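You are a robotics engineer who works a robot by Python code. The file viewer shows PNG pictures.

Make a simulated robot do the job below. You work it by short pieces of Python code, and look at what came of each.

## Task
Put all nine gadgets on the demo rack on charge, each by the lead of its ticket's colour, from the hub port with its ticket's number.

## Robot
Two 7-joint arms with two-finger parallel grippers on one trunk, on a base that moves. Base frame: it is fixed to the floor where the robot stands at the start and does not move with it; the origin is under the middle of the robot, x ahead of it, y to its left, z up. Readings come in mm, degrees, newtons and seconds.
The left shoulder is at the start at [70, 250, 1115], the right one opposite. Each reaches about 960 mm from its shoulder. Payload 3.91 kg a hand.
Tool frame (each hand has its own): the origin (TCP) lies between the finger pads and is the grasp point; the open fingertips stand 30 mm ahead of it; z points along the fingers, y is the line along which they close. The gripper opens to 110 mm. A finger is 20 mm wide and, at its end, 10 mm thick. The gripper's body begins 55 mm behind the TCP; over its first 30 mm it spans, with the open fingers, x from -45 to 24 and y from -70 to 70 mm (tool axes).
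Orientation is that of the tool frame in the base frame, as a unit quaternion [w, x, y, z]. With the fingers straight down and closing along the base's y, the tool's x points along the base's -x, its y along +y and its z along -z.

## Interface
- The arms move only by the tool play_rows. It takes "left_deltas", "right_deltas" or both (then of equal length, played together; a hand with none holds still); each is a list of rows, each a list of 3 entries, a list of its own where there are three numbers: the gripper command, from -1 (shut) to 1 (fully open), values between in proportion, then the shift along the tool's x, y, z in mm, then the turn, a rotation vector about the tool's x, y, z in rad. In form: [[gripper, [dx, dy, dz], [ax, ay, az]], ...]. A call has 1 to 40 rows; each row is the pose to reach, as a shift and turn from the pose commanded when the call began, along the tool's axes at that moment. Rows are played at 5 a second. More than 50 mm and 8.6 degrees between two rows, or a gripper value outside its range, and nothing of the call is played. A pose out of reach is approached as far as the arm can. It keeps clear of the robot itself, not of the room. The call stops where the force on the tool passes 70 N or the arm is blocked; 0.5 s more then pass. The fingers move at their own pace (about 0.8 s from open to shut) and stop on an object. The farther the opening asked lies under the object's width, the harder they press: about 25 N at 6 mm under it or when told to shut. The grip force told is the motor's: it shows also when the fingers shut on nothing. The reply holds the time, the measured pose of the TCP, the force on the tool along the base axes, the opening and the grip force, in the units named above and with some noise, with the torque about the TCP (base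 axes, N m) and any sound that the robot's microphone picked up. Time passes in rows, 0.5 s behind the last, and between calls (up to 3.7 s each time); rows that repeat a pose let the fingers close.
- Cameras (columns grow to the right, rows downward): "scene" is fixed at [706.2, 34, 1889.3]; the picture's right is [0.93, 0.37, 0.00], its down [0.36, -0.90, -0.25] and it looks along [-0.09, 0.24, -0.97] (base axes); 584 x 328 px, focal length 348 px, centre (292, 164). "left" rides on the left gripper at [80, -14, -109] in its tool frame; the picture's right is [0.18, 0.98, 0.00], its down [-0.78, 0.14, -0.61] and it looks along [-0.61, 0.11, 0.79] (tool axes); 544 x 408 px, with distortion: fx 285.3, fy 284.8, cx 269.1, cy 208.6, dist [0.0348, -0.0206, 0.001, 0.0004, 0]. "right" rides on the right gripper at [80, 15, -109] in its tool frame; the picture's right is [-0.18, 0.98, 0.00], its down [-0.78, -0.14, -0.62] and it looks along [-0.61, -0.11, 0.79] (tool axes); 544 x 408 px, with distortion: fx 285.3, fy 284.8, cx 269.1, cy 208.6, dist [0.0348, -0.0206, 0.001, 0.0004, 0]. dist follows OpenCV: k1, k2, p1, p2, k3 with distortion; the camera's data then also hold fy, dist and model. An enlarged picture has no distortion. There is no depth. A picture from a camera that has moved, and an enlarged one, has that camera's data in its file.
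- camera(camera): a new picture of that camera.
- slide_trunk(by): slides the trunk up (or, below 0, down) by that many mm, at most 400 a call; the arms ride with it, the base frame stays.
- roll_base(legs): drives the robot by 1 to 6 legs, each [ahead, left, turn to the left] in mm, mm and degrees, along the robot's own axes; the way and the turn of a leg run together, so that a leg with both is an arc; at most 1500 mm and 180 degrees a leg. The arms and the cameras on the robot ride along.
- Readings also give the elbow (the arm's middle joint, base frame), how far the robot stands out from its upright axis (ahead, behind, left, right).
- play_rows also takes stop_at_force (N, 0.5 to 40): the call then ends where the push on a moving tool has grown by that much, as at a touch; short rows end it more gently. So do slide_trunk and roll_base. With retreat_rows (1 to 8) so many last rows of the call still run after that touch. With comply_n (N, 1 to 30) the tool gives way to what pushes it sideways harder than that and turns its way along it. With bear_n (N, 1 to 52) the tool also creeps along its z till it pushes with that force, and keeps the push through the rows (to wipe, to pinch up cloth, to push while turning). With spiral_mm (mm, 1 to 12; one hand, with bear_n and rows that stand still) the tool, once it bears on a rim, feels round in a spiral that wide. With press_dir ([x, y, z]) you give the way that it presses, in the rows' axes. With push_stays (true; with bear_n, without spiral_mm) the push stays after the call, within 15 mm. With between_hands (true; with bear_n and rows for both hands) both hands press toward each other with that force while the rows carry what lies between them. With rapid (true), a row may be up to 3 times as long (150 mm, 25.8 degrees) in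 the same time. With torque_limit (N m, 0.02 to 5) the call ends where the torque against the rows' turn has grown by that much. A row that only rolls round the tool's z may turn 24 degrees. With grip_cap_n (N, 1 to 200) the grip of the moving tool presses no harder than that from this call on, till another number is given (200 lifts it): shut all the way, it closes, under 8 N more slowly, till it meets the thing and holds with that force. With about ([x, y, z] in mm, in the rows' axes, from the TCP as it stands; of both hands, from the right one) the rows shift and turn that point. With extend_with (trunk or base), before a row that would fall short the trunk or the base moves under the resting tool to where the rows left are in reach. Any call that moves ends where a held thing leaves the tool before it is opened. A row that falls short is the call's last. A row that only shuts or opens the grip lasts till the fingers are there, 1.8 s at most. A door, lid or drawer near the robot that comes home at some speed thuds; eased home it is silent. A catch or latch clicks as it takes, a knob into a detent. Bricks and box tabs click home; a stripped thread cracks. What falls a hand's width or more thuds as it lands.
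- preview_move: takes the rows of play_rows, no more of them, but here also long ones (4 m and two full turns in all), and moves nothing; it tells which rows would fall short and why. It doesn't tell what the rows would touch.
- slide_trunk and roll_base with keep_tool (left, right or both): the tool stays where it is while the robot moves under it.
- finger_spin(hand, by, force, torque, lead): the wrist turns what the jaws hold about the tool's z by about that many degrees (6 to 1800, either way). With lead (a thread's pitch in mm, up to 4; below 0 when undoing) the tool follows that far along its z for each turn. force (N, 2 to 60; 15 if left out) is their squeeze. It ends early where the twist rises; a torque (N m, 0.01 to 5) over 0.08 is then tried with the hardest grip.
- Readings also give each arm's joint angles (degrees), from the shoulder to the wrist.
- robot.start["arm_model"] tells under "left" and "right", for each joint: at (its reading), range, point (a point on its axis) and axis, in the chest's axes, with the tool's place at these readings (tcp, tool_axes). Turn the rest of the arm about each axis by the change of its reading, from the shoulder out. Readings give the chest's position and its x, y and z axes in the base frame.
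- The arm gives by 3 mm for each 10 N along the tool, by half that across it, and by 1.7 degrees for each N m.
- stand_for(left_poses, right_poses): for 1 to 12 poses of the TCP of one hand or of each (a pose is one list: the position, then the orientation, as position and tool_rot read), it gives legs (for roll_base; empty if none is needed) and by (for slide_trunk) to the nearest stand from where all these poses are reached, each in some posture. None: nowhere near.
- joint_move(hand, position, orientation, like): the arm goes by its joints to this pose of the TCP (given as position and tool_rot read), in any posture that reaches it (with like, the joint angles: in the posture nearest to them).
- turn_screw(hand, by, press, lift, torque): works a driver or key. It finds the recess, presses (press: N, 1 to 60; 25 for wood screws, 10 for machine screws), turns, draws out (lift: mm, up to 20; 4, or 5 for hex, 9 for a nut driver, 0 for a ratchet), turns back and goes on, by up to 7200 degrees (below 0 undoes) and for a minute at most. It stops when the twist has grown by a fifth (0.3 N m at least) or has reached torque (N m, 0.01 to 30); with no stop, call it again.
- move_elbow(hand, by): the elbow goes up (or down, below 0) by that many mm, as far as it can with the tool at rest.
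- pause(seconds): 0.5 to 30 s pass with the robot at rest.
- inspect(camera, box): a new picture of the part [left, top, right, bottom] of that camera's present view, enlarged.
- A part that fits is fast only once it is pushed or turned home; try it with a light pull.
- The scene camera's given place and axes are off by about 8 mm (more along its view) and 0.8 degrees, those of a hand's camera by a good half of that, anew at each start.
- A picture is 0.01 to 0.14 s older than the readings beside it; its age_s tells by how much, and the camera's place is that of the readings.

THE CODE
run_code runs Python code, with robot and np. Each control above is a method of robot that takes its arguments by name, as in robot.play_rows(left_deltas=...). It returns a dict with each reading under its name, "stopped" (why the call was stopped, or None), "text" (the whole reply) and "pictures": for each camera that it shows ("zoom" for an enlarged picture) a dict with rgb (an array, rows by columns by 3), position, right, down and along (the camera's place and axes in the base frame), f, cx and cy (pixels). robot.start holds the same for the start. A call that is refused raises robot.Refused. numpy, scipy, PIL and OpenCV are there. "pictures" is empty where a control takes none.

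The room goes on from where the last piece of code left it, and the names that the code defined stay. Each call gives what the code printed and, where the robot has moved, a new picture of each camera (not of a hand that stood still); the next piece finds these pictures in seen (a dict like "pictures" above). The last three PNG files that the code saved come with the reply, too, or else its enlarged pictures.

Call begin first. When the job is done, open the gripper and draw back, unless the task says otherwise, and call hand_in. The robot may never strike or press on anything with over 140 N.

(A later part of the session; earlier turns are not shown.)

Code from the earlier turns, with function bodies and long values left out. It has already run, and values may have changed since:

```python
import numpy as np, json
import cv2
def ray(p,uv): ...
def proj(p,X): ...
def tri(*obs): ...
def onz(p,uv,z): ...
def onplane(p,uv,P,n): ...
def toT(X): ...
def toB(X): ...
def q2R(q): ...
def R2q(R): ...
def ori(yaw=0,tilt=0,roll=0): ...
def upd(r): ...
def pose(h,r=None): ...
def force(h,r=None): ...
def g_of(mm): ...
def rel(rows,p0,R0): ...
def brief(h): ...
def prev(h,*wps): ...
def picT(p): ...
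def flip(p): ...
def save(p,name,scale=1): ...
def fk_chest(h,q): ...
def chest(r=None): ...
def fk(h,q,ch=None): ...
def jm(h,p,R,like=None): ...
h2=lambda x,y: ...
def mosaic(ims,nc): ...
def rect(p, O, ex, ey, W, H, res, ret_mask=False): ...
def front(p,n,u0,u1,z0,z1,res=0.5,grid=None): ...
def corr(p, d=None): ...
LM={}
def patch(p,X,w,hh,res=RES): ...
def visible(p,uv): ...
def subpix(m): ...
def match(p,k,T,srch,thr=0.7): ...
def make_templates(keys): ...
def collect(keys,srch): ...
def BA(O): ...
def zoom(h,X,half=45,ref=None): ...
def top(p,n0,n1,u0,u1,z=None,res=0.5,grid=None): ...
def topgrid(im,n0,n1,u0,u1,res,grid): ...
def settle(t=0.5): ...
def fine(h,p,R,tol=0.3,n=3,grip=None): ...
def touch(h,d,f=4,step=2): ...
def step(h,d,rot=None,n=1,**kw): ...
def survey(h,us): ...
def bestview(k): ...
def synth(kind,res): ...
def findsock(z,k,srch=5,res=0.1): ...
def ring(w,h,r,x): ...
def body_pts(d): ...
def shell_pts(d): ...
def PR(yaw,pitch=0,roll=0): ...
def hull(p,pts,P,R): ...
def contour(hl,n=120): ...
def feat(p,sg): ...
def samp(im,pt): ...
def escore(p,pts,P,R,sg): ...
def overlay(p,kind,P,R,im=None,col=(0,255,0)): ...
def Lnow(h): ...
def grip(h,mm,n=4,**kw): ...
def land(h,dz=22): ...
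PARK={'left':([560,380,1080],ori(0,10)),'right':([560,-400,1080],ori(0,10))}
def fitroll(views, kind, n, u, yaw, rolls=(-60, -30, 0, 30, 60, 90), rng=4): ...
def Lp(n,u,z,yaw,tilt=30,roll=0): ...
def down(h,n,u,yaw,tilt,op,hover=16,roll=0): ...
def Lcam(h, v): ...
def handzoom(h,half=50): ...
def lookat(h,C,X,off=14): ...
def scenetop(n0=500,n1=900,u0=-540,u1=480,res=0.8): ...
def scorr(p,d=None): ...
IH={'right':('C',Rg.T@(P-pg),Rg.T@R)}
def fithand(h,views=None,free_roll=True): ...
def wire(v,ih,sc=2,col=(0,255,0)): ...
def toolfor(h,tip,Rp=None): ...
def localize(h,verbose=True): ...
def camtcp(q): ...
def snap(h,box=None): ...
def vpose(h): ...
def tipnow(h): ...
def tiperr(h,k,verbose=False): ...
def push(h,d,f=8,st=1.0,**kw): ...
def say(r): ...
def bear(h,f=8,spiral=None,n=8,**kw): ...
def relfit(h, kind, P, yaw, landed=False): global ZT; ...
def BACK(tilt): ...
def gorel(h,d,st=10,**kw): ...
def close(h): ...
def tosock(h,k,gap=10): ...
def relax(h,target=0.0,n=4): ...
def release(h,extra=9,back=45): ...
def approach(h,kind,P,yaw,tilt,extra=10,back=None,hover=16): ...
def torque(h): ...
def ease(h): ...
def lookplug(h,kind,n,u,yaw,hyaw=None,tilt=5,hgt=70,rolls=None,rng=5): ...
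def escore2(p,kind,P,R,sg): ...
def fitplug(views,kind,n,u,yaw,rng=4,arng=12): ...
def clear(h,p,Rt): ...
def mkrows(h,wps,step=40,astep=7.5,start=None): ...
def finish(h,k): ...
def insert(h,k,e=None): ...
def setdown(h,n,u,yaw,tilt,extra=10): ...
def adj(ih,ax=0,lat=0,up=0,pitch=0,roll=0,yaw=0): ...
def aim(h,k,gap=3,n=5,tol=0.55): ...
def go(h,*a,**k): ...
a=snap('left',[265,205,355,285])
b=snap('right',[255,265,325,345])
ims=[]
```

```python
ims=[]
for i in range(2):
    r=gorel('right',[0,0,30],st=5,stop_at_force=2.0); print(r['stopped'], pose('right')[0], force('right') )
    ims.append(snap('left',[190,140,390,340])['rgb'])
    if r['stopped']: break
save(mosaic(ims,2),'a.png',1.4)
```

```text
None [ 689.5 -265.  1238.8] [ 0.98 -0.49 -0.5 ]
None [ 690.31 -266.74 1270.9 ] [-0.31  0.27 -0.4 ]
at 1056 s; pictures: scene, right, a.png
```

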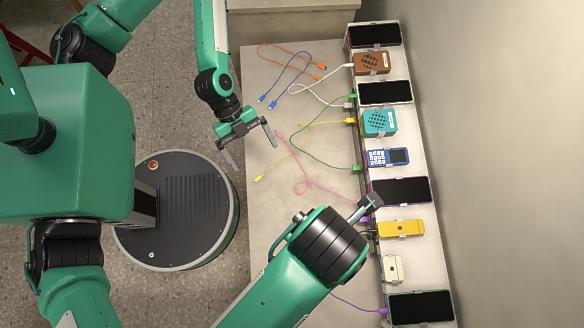

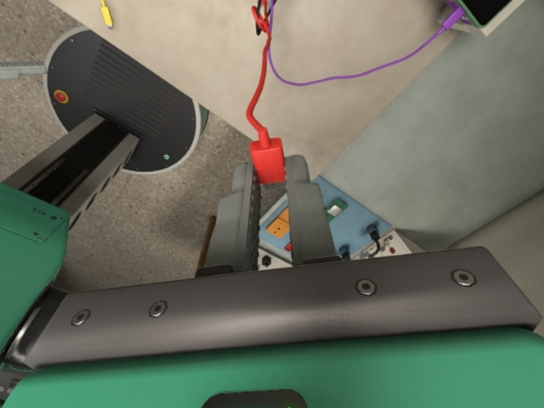

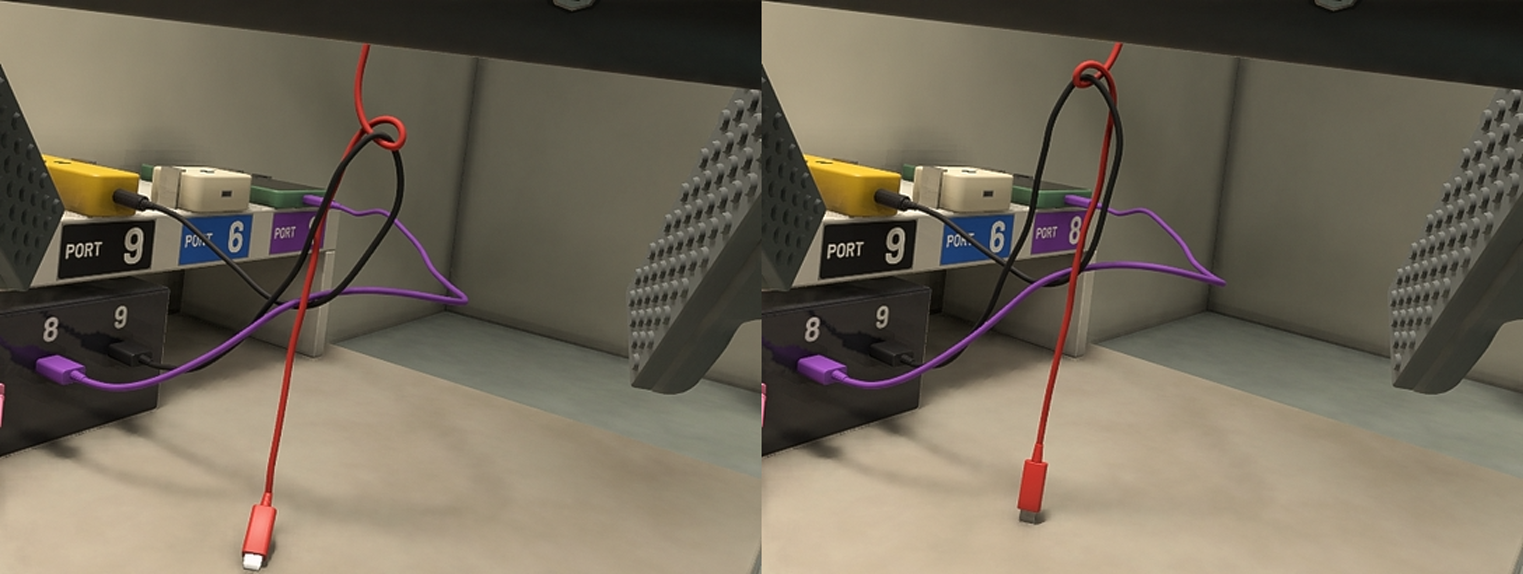

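```python
r=go('left',([570,-30,1080],ori(-62,52),110),quiet=True)
a=snap('left'); save(a,'a.png',2)
z=zoom('left',np.array([765,-235,1010.]),60); save(z,'b.png',1.5)
```

```text
at 1057 s; pictures: scene, left, a.png, b.png
```

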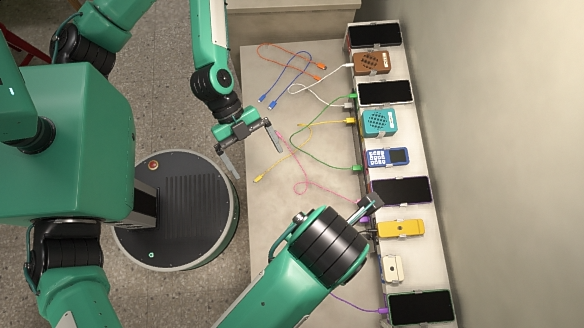

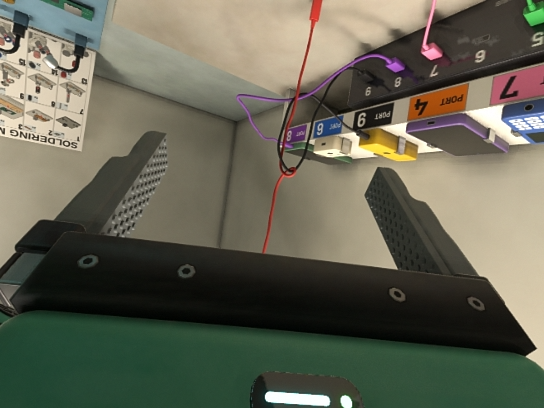

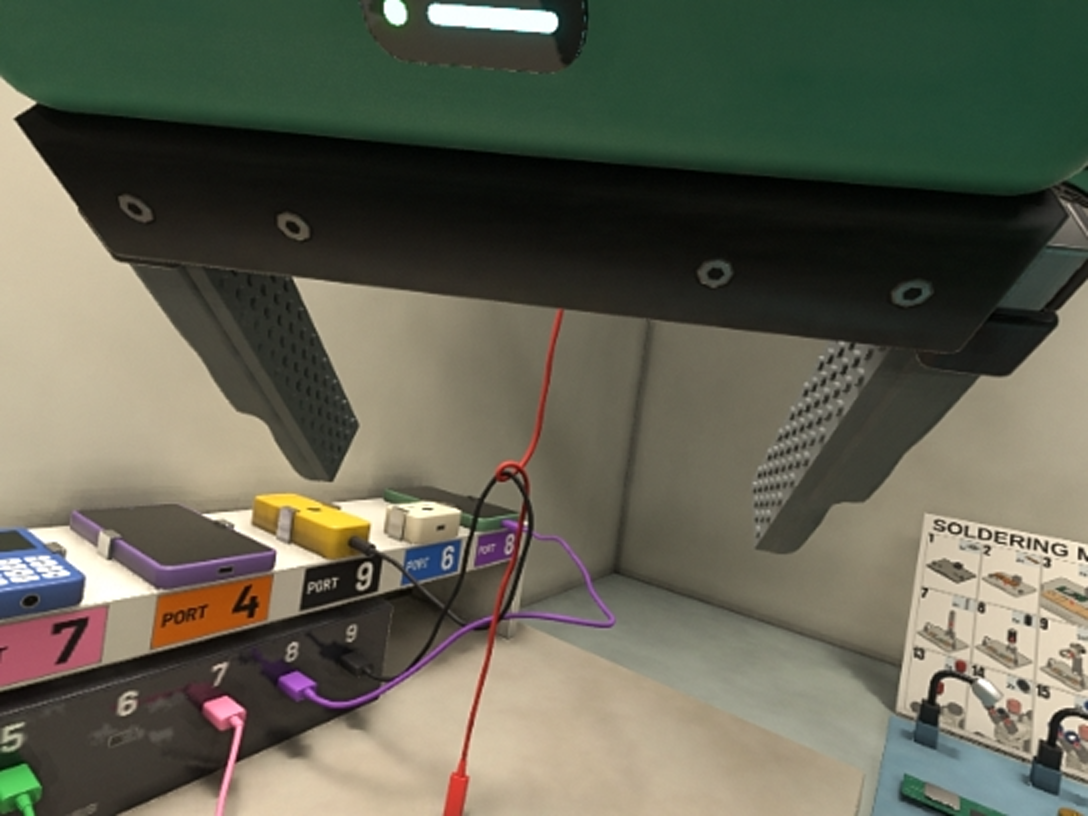

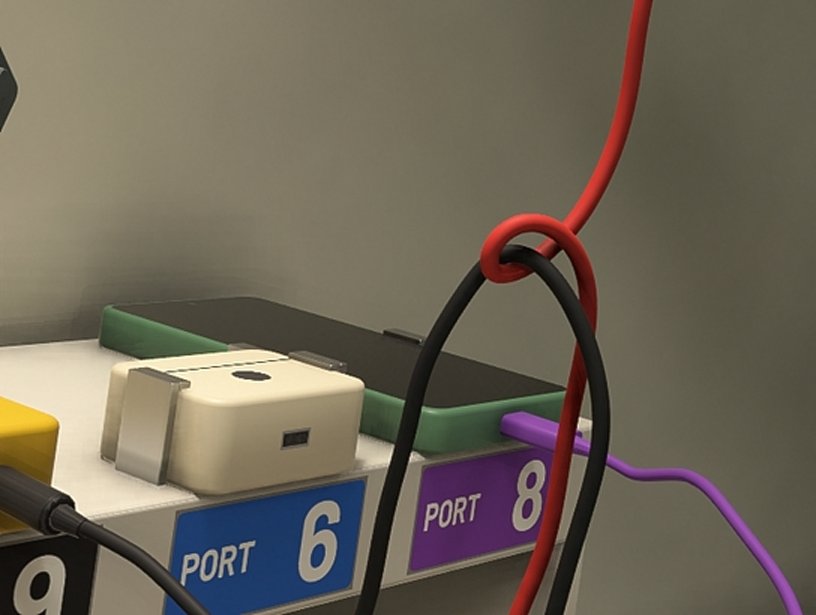

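```python
ims=[]
for i in range(4):
    r=gorel('right',[0,0,24],st=4,stop_at_force=2.0); print(r['stopped'], pose('right')[0], force('right') )
    ims.append(snap('left',[200,150,320,330])['rgb'])
    if r['stopped']: break
save(mosaic(ims,4),'a.png',1.0)
```

```text
None [ 690.94 -267.28 1293.  ] [ 0.89  0.45 -0.1 ]
None [ 690.98 -264.5  1316.5 ] [ 0.18 -0.31 -0.8 ]
None [ 690.09 -267.86 1341.3 ] [ 0.22  0.67 -2.3 ]
None [ 690.58 -265.76 1364.3 ] [ 0.45  0.22 -3.3 ]
at 1066 s; pictures: scene, right
```

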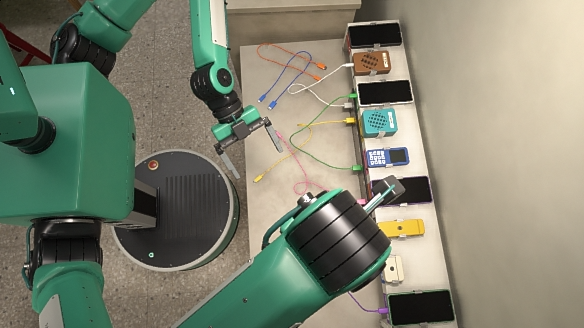

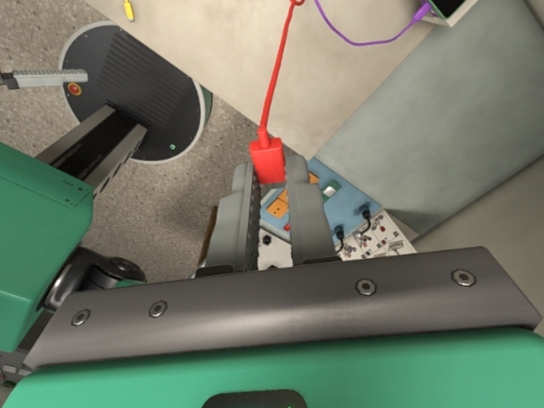

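```python
print([i.shape for i in ims])
save(mosaic([cv2.resize(i,None,fx=0.7,fy=0.7) for i in ims],4),'a.png',1.0)
a=snap('left'); save(a,'b.png',2)
```

```text
[(410, 544, 3), (410, 544, 3), (410, 544, 3), (410, 544, 3)]
at 1066 s; pictures: a.png, b.png
```

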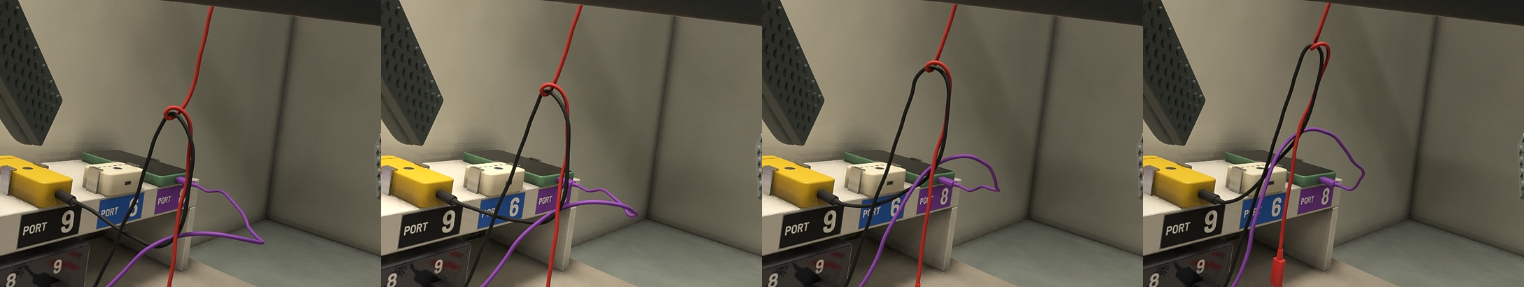

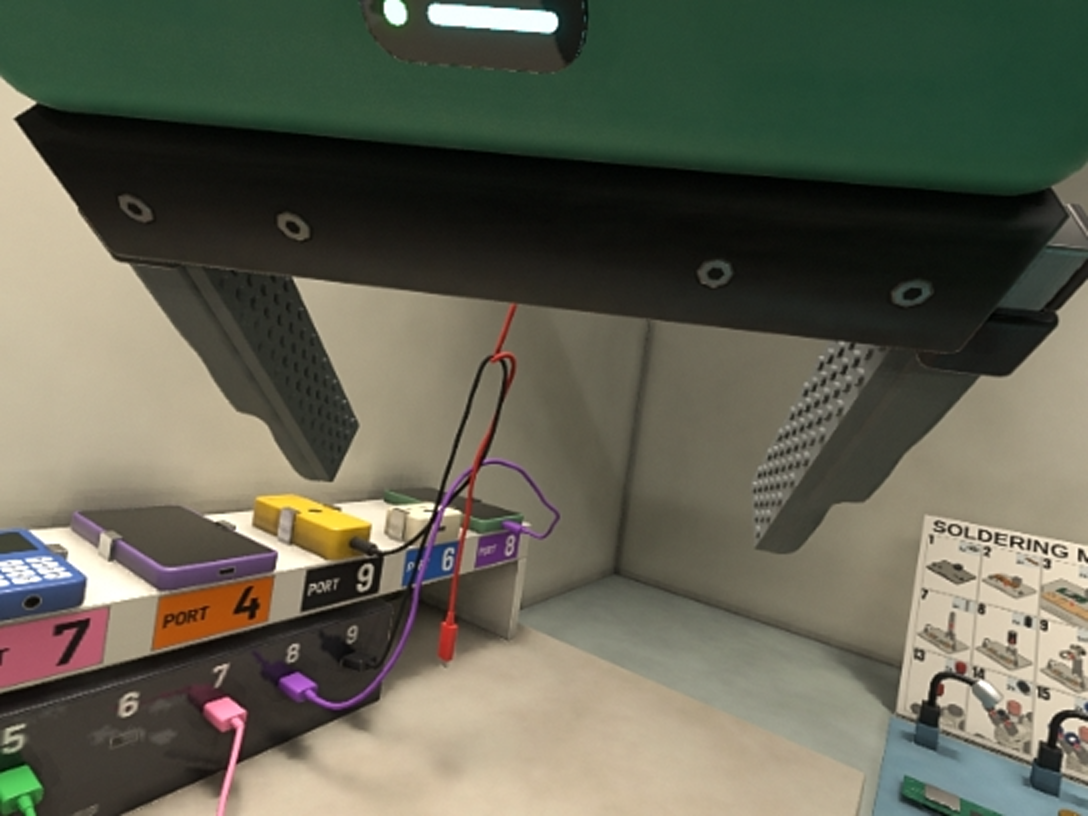

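```python
z1=snap('left',[220,160,290,230]); z2=snap('left',[160,220,290,350]); 
save(mosaic([z1['rgb'],z2['rgb']],2),'a.png',1.5)
```

```text
at 1066 s; pictures: a.png
```

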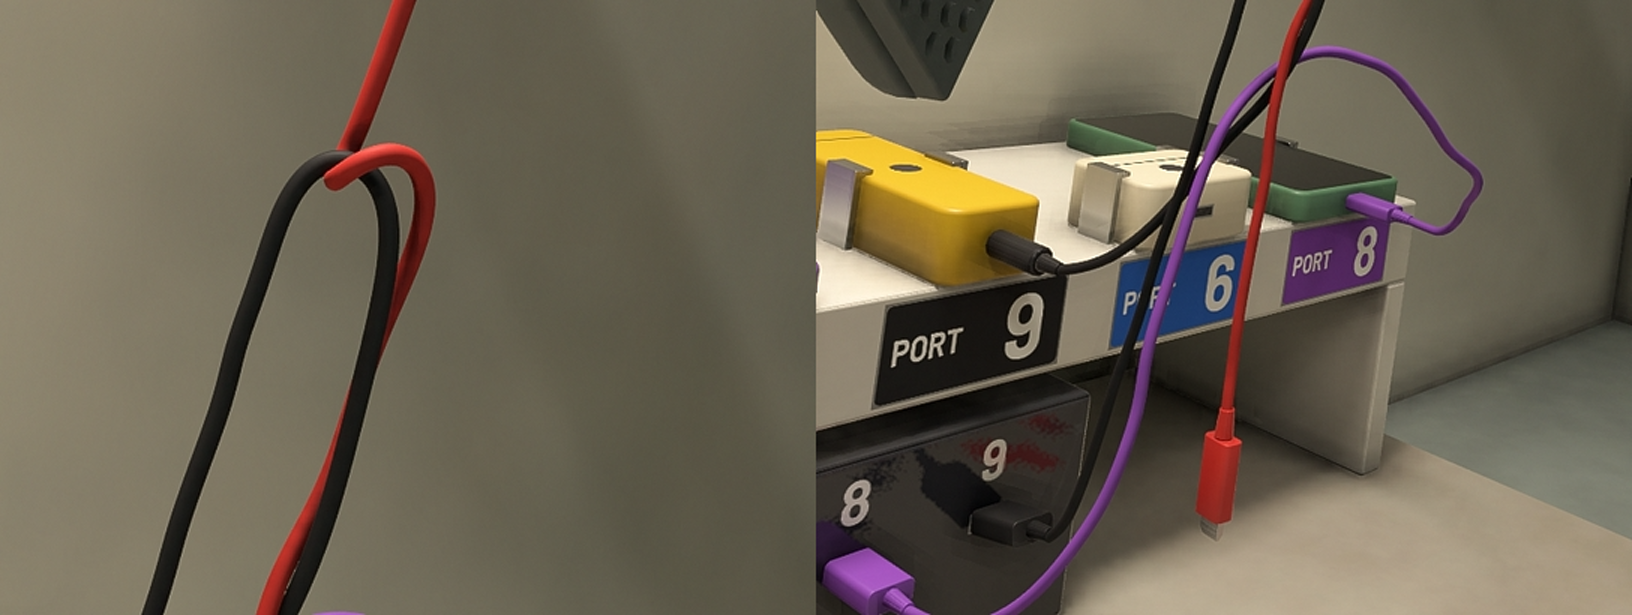

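```python
r=go('left',([570,-30,1110],ori(-62,54),110),quiet=True)
ims=[snap('left',[170,140,330,360])['rgb']]
for i in range(2):
    r=gorel('right',[6,2,14],st=3,stop_at_force=1.8); settle(0.6); print(r['stopped'], pose('right')[0], force('right') )
    ims.append(snap('left',[170,140,330,360])['rgb'])
    if r['stopped'] or force('right')[2]<-5: break
save(mosaic([i[:,100:444] for i in ims],3),'a.png',1.5)
```

```text
None [ 696.03 -262.89 1377.4 ] [ 0.62  1.03 -3.4 ]
None [ 701.53 -262.39 1393.  ] [1.07 0.14 0.4 ]
at 1073 s; pictures: scene, right, left, a.png
```

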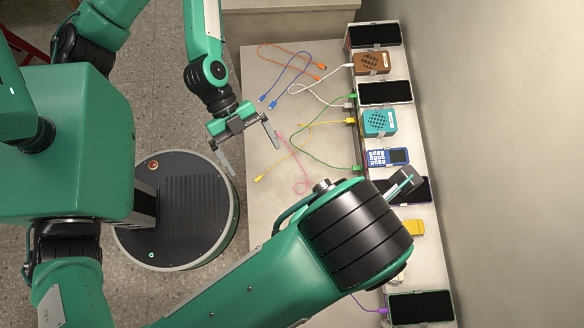

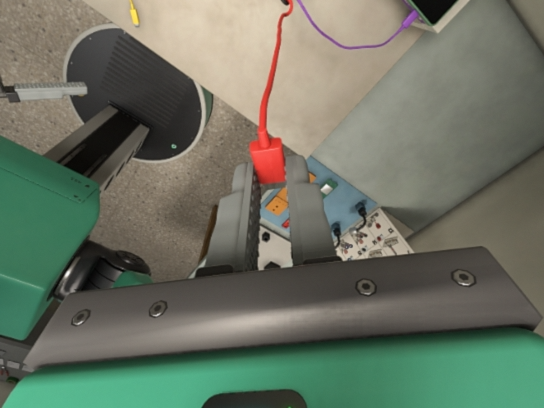

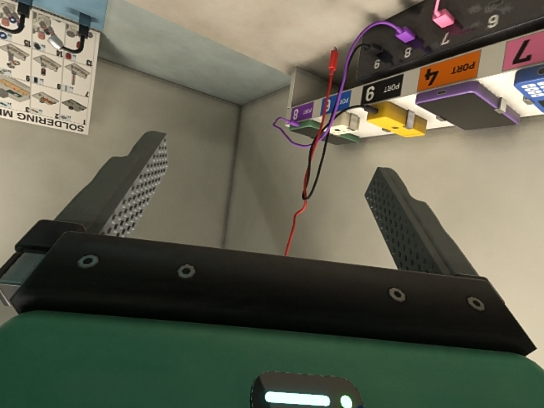

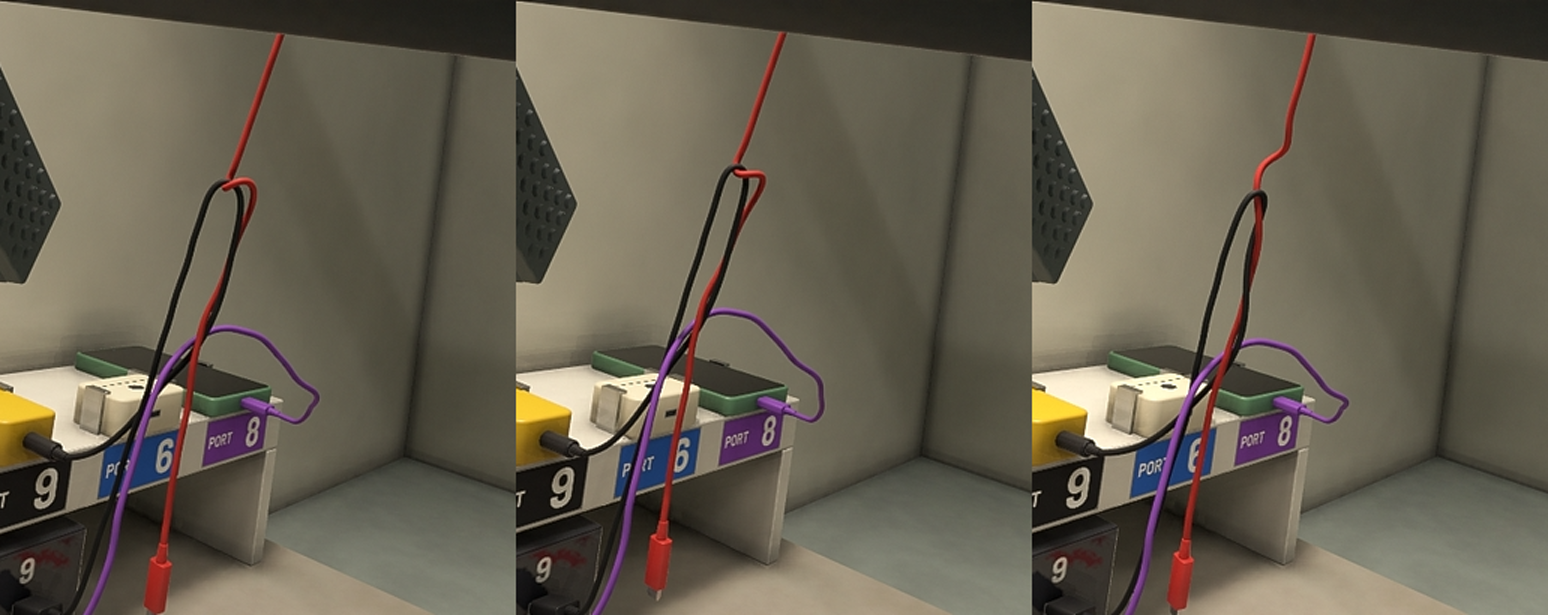

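```python
ims=[]
for i in range(3):
    r=gorel('right',[-20,0,28],st=4,stop_at_force=2.0); settle(0.5); print(r['stopped'], pose('right')[0], force('right') )
    ims.append(snap('left',[170,140,330,360])['rgb'])
    if r['stopped'] or force('right')[2]<-3: break
save(mosaic([i[:,100:444] for i in ims],3),'a.png',1.5)
```

```text
None [ 681.85 -261.74 1422.8 ] [ 0.09  0.18 -0.5 ]
None [ 662.62 -262.21 1448.5 ] [-0.13 -0.49 -1.1 ]
None [ 645.72 -261.16 1468.1 ] [ 0.18 -0.54 -0.3 ]
at 1082 s; pictures: scene, right, a.png
```

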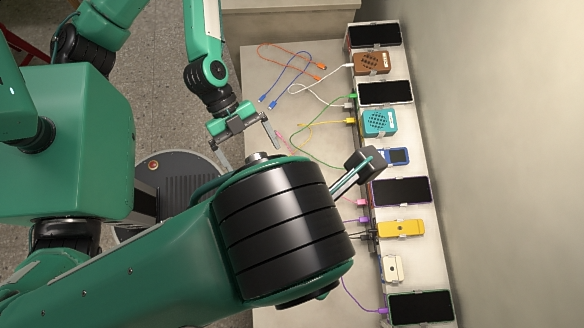

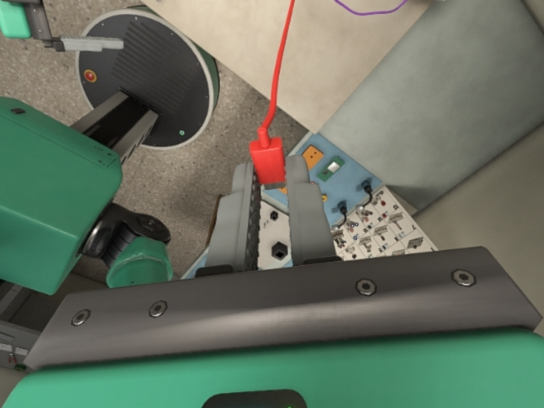

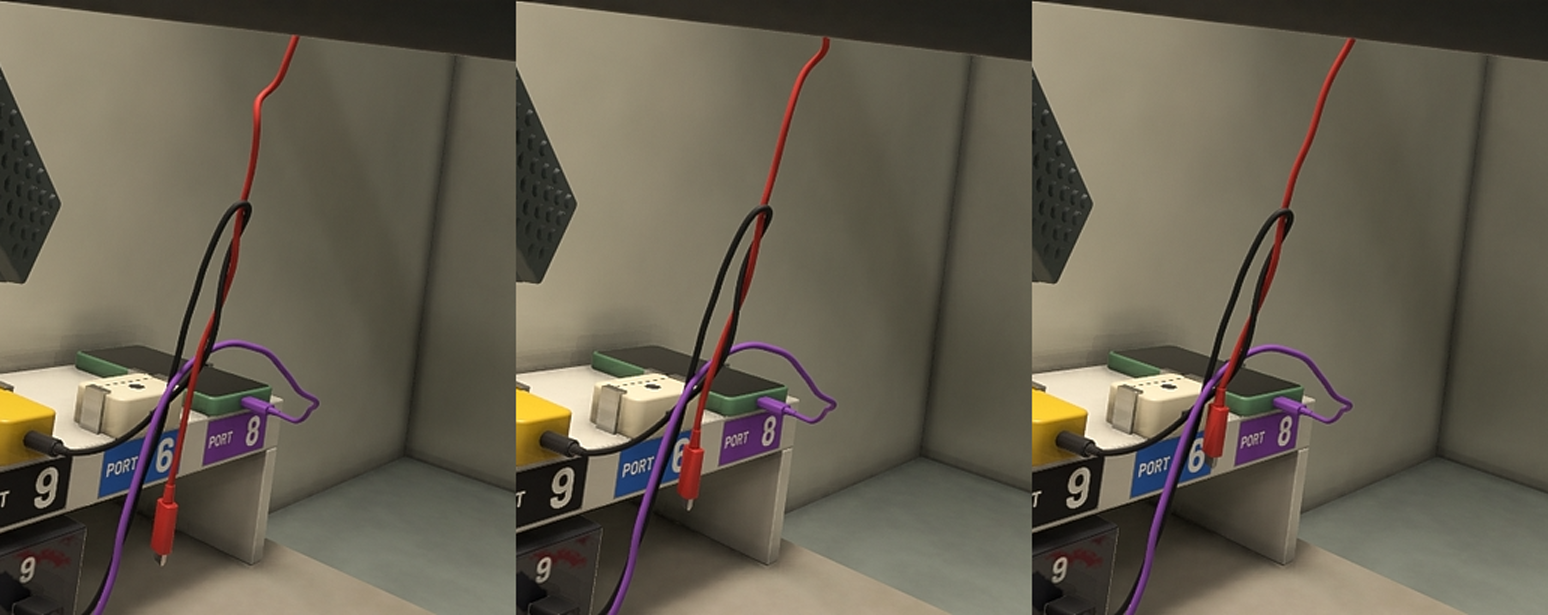

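```python
print(r['text'][:600])
for p,t in [([600,-310,1490],20),([560,-360,1520],40),([520,-400,1540],50),([490,-420,1560],60)]:
    print(p,t); prev('right',(p,ori(-133,t)))
```

```text
time: 1081.1
left_position: [522.2, 227.6, 1109.1]
left_tool_rot: [0.433, 0.273, 0.848, -0.138]
left_force: [0.8, 0.3, -0.2]
left_torque: [0.04, 0.03, 0.0]
left_opening: 109.9
left_grip_force: 0.0
left_joint angles: [117.7, 36.2, -101.3, 129.7, -108.3, 36.2, -130.3]
left_elbow: [209.9, 630.5, 1278.2]
right_position: [694.3, 54.6, 1468.1]
right_tool_rot: [0.001, 0.801, 0.598, 0.002]
right_force: [1.6, -0.4, -1.4]
right_torque: [-0.03, 0.02, 0.04]
right_opening: 14.8
right_grip_force: 23.7
right_joint angles: [159.7, 15.6, -146.5, 52.4, -26.8, 115.2, -30.3]
right_elbow: [444.1, -166.1, 1485.1]
r
[600, -310, 1490] 20
right hand would fall short: row 1 (row 1: joint 3, 6 at its end (1 is at the shoulder); short by 69.0 mm and 19.0 degrees; the last pose is in reach with the trunk moved by 50.0 mm; with extend_with the robot looks for a place from which the rows are in reach)
[560, -360, 1520] 40
right hand would fall short: row 1, 2 (row 1: joint 3, 6 at its end (1 is at the shoulder); short by 69.0 mm and 19.0 degrees; the last pose is in reach with the trunk moved by 350.0 mm; with extend_with the robot looks for a place from which the rows are in reach)
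[520, -400, 1540] 50
right hand would fall short: row 1, 2, 3 (row 1: joint 3, 6 at its end (1 is at the shoulder); short by 66.0 mm and 16.0 degrees; the last pose is in reach with the trunk moved by 50.0 mm; with extend_with the robot looks for a place from which the rows are in reach)
[490, -420, 1560] 60
right hand would fall short: row 1, 2, 3 (row 1: joint 3, 6 at its end (1 is at the shoulder); short by 78.0 mm and 19.0 degrees; another posture of the arm reaches the last pose; with extend_with the robot looks for a place from which the rows are in reach)
at 1082 s; pictures: scene
```

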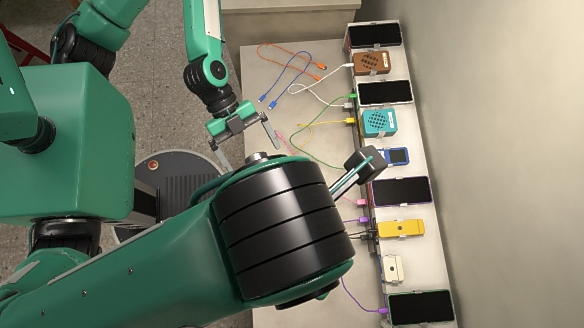

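```python
prev('right',([640,-420,1455],ori(-133,0)))
prev('right',([600,-420,1440],ori(-133,0)))
print(r['text'][600:1500])
```

```text
right hand would fall short: row 1 (row 1: joint 3, 6 at its end (1 is at the shoulder); short by 110.0 mm and 1.0 degrees; another posture of the arm reaches the last pose; with extend_with the robot looks for a place from which the rows are in reach)
right hand would fall short: row 1 (row 1: joint 3, 6 at its end (1 is at the shoulder); short by 22.0 mm and 1.0 degrees; another posture of the arm reaches the last pose; with extend_with the robot looks for a place from which the rows are in reach)
ight hand out of reach, approached as far as the arm can: row 8 (row 8: joint 3, 6 at its end (1 is at the shoulder); short by 6.0 mm and 1.0 degrees)
right joints allow a turn about the tool's z of: [200.0, -140.0]
trunk travel left (down, up): [-560.0, 380.0]
robot x, y, heading: [92.6, 46.3, 27.0]
stands out: [633.0, 290.0, 544.0, 427.0]
chest position: [95.6, 47.7, 1125.1]
chest axes: [[0.8934, 0.4493, -0.0034], [-0.4493, 0.8934, 0.0], [0.003, 0.0015, 1.0]]
at 1082 s; pictures: scene
```

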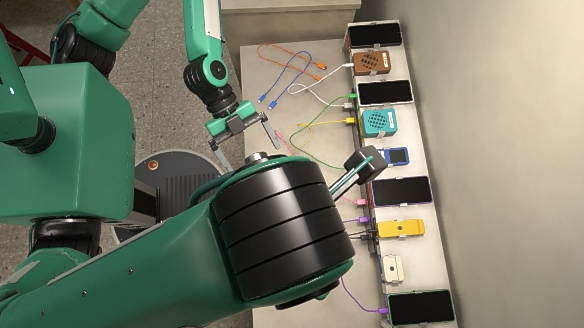

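```python
r=upd(robot.slide_trunk(by=150,keep_tool='both')); print(r['stopped'], pose('right')[0], pose('left')[0], r['right_joint angles'], r['chest position'])
prev('right',([560,-400,1540],ori(-133,0)))
prev('right',([540,-380,1530],ori(-133,0)))
```

```text
None [ 646.25 -261.87 1468.3 ] [ 569.38  -31.46 1108.6 ] [161.8, 25.9, -146.5, 82.7, -31.6, 94.0, -20.8] [95.8, 49.1, 1272.8]
every row is in reach
every row is in reach
at 1084 s; pictures: scene
```

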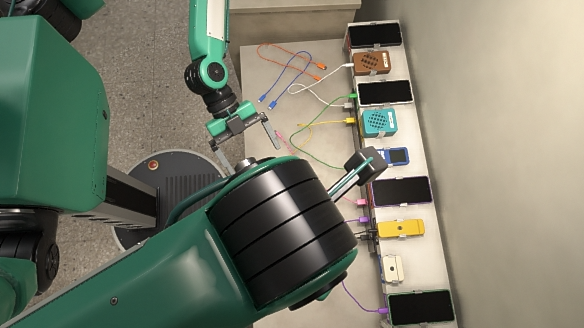

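```python
ims=[]
for i in range(3):
    r=gorel('right',[-28,-32,18],st=4,stop_at_force=2.0); settle(0.5); print(r['stopped'], pose('right')[0], force('right'), 'out of reach' in r['text'] )
    ims.append(snap('left',[190,140,350,360])['rgb'])
    if r['stopped'] or force('right')[2]<-3: break
save(mosaic([i[:,100:444] for i in ims],3),'a.png',1.5)
```

```text
None [ 617.76 -295.49 1486.6 ] [ 0.94 -0.8  -0.4 ] False
None [ 589.39 -324.59 1505.  ] [ 1.16  0.09 -1.5 ] False
None [ 562.51 -359.91 1520.4 ] [ 0.8   0.27 -2.  ] False
at 1095 s; pictures: scene, right, a.png
```

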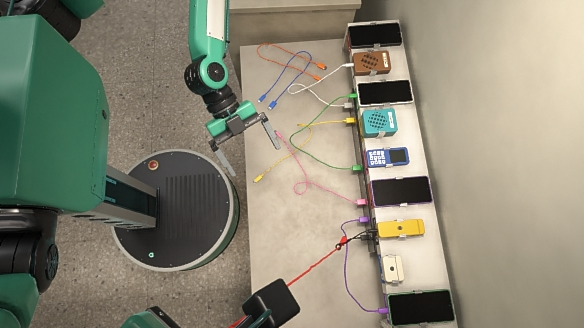

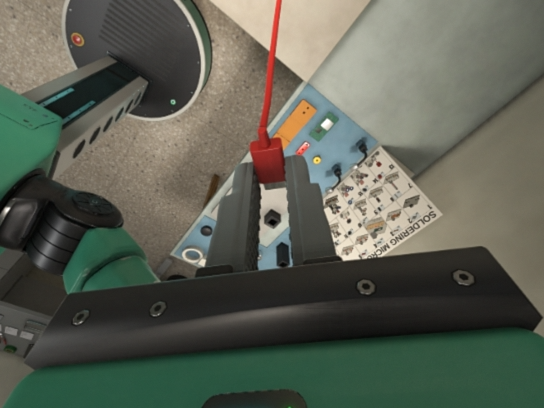

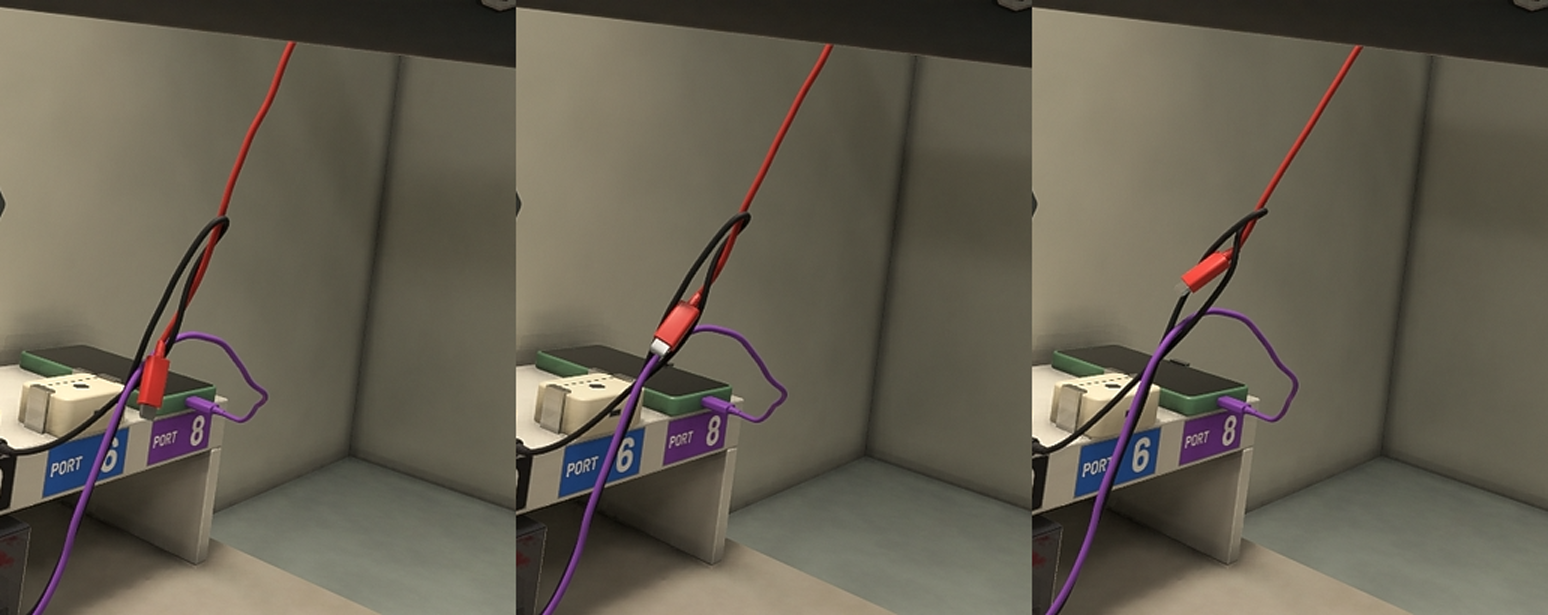

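```python
ims=[]
for i in range(3):
    r=gorel('right',[6,0,18],st=3,stop_at_force=2.0); settle(0.5); print(r['stopped'], pose('right')[0], force('right'), 'out of reach' in r['text'] )
    ims.append(snap('left',[220,170,340,290])['rgb'])
    if r['stopped'] or force('right')[2]<-3.8: break
save(mosaic([i[:,100:444] for i in ims],3),'a.png',1.5)
```

```text
None [ 567.88 -360.57 1538.2 ] [ 1.16  1.43 -3.  ] False
None [ 574.05 -360.29 1558.9 ] [-0.76  0.94 -1.3 ] False
None [ 580.   -360.69 1576.8 ] [-0.36 -0.72 -0.8 ] False
at 1106 s; pictures: scene, right, a.png
```

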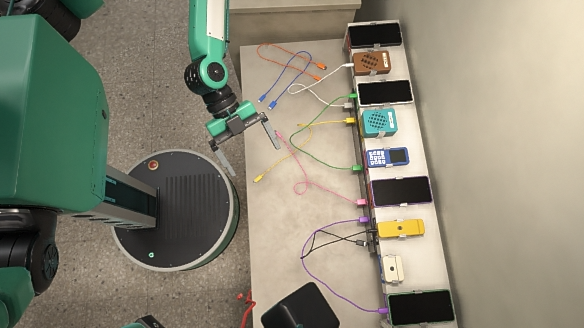

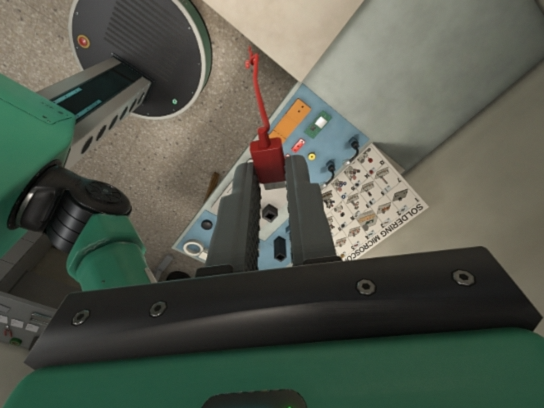

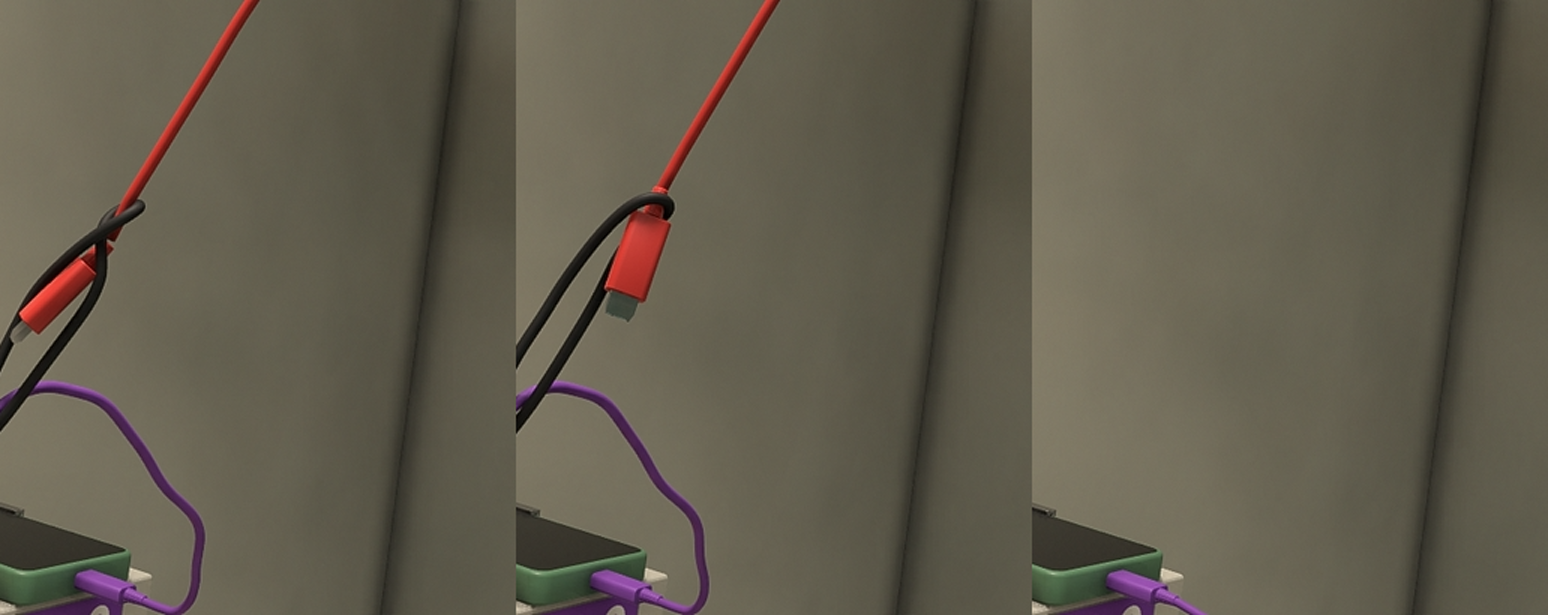

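```python
r=go('left',([640,-90,1040],ori(-50,45),110),quiet=True)
ims=[zoom('left',LM[k]+np.array([-12,0,0]),32)['rgb'] for k in ['sblack','spurple','hp9','hp8']]
save(mosaic(ims,2),'a.png',1.2)
```

```text
at 1115 s; pictures: scene, left, a.png
```

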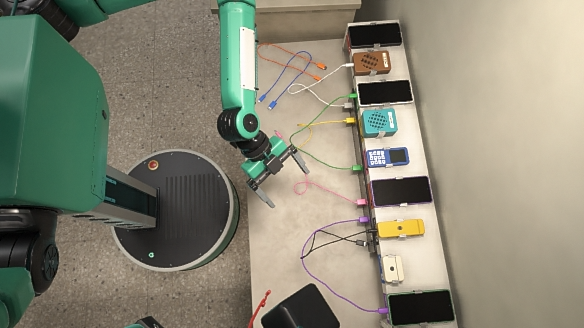

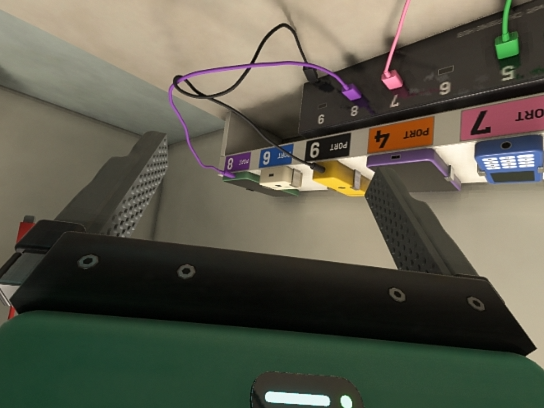

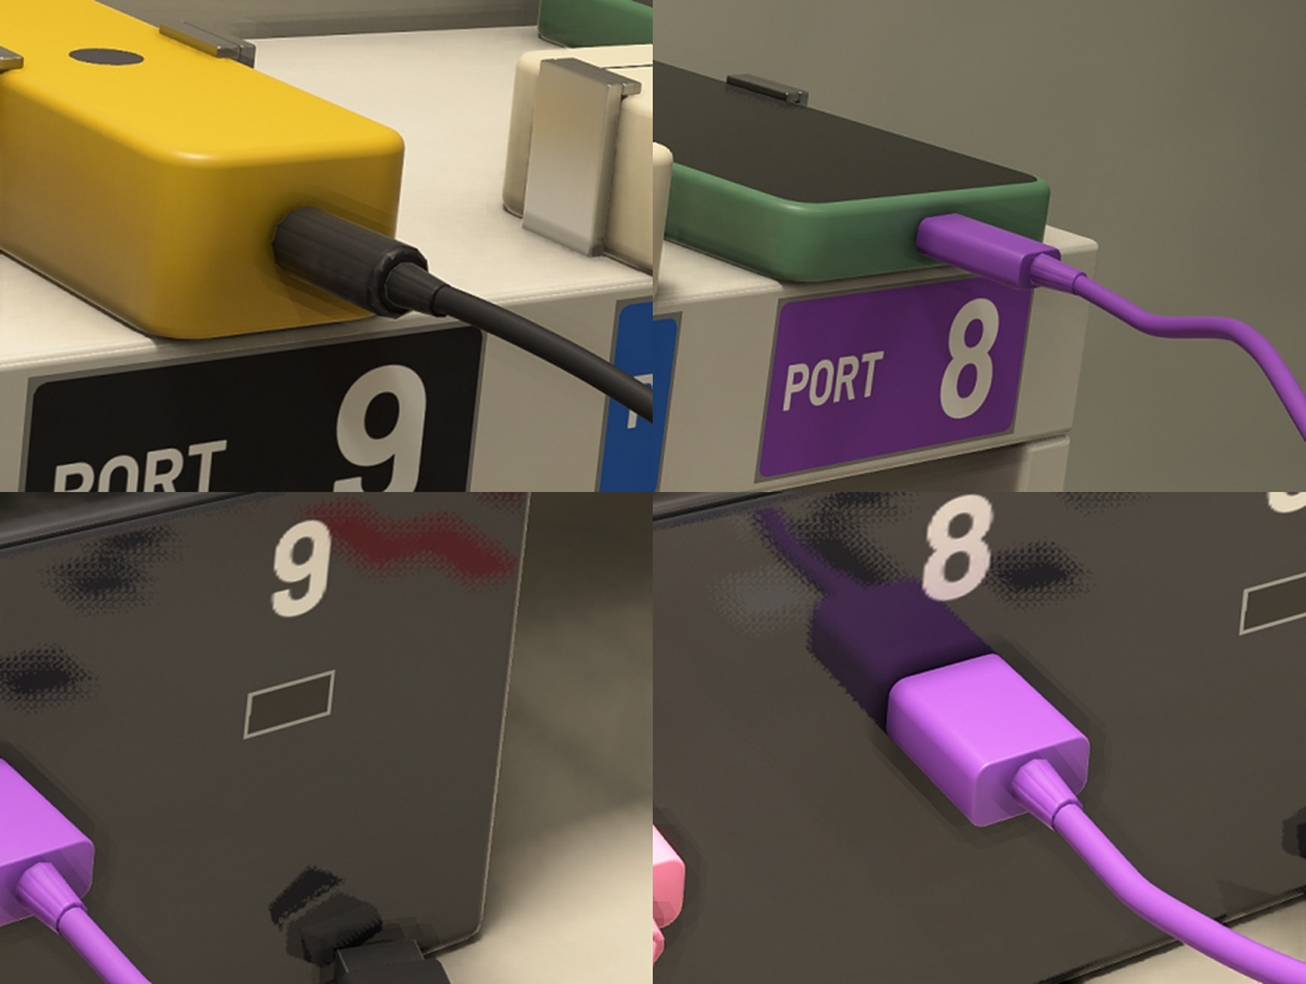

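```python
go('left',([560,100,1060],ori(-20,10)),(PARK['left'][0],PARK['left'][1],110),quiet=True)
r=go('right',([560,-380,1490],ori(-133,0)),quiet=True)
r=upd(robot.slide_trunk(by=-148,keep_tool='left')); print(r['stopped'], pose('right')[0], pose('left')[0], r['right_joint angles'], r['chest position'])
save(scenetop(),'b.png',1)
save(wire(handzoom('right',60),IH['right'],1),'a.png',1.5)
```

```text
None [ 562.09 -380.48 1340.7 ] [ 559.39  379.25 1085.4 ] [159.7, 52.1, -124.1, 90.0, -50.7, 114.2, -13.1] [95.5, 47.7, 1128.4]
at 1125 s; pictures: scene, right, left, b.png, a.png
```

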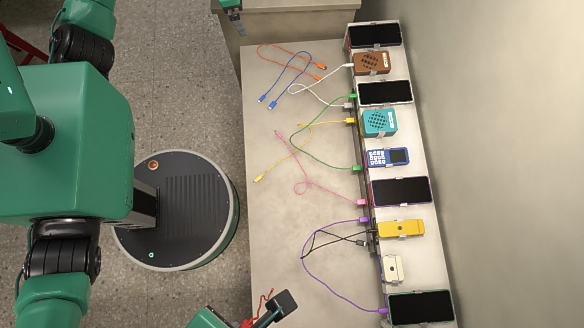

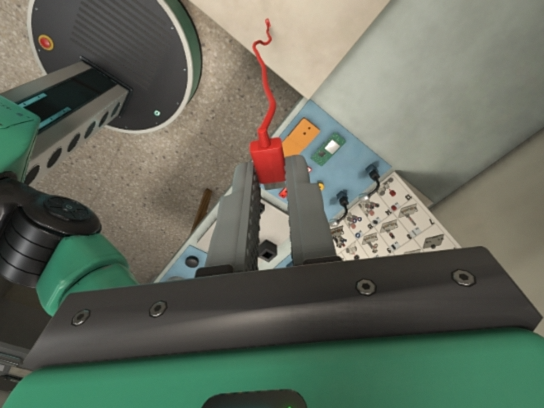

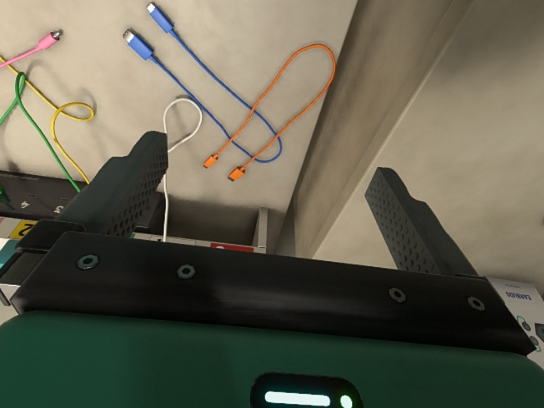

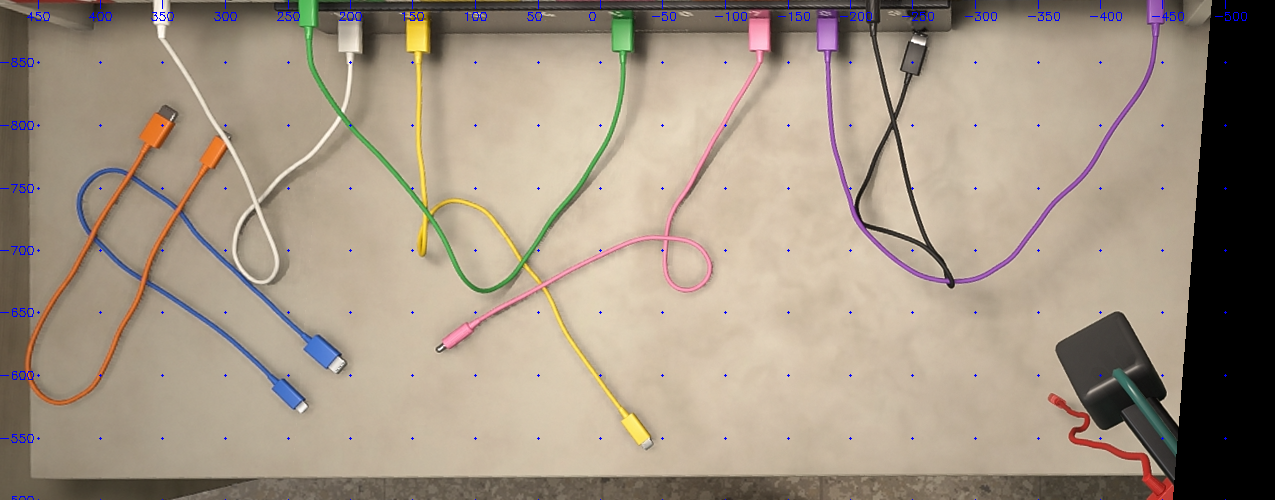

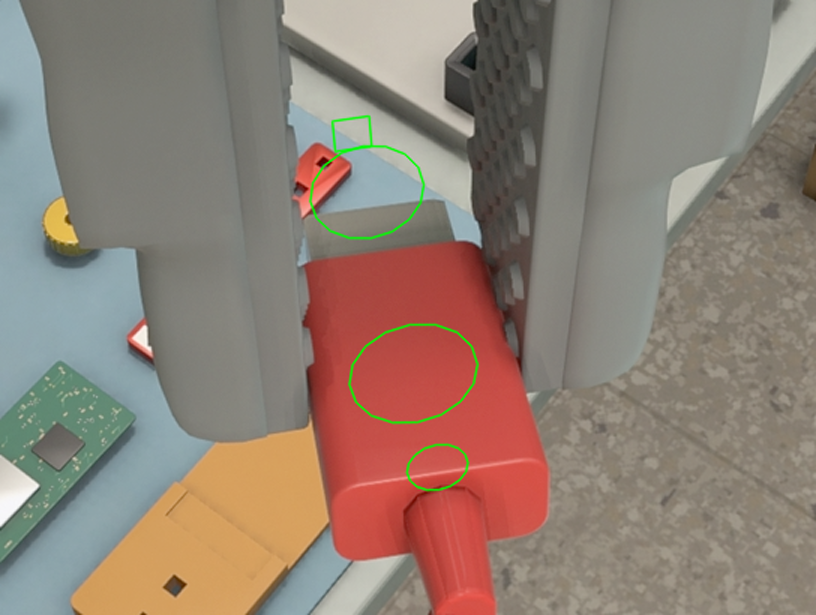

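```python
h='right'
W=[([590,-360,1355],ori(-110,0)),([580,-170,1350],ori(-90,0)),([575,-175,1290],ori(-90,0)),([565,-300,1160],ori(-90,0)),([570,-420,1030],ori(-80,0)),([620,-470,920],ori(-40,0)),([665,-475,870],ori(-20,0))]
prev(h,*W)
```

```text
every row is in reach
at 1125 s; pictures: scene
```

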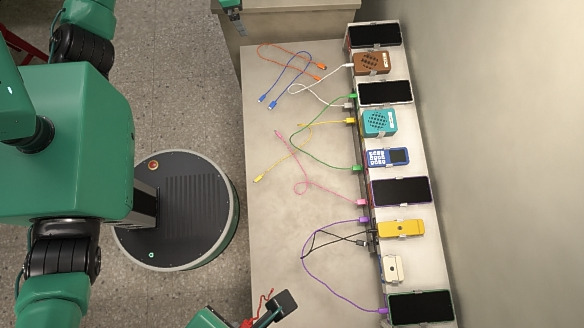

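```python
r=go(h,*W[:2],step=15,quiet=True); settle(2.5)
r=go(h,W[2],step=12,quiet=True); 
r=go(h,W[3],step=15,quiet=True)
save(scenetop(),'b.png',1)
```

```text
at 1139 s; pictures: scene, right, b.png
```

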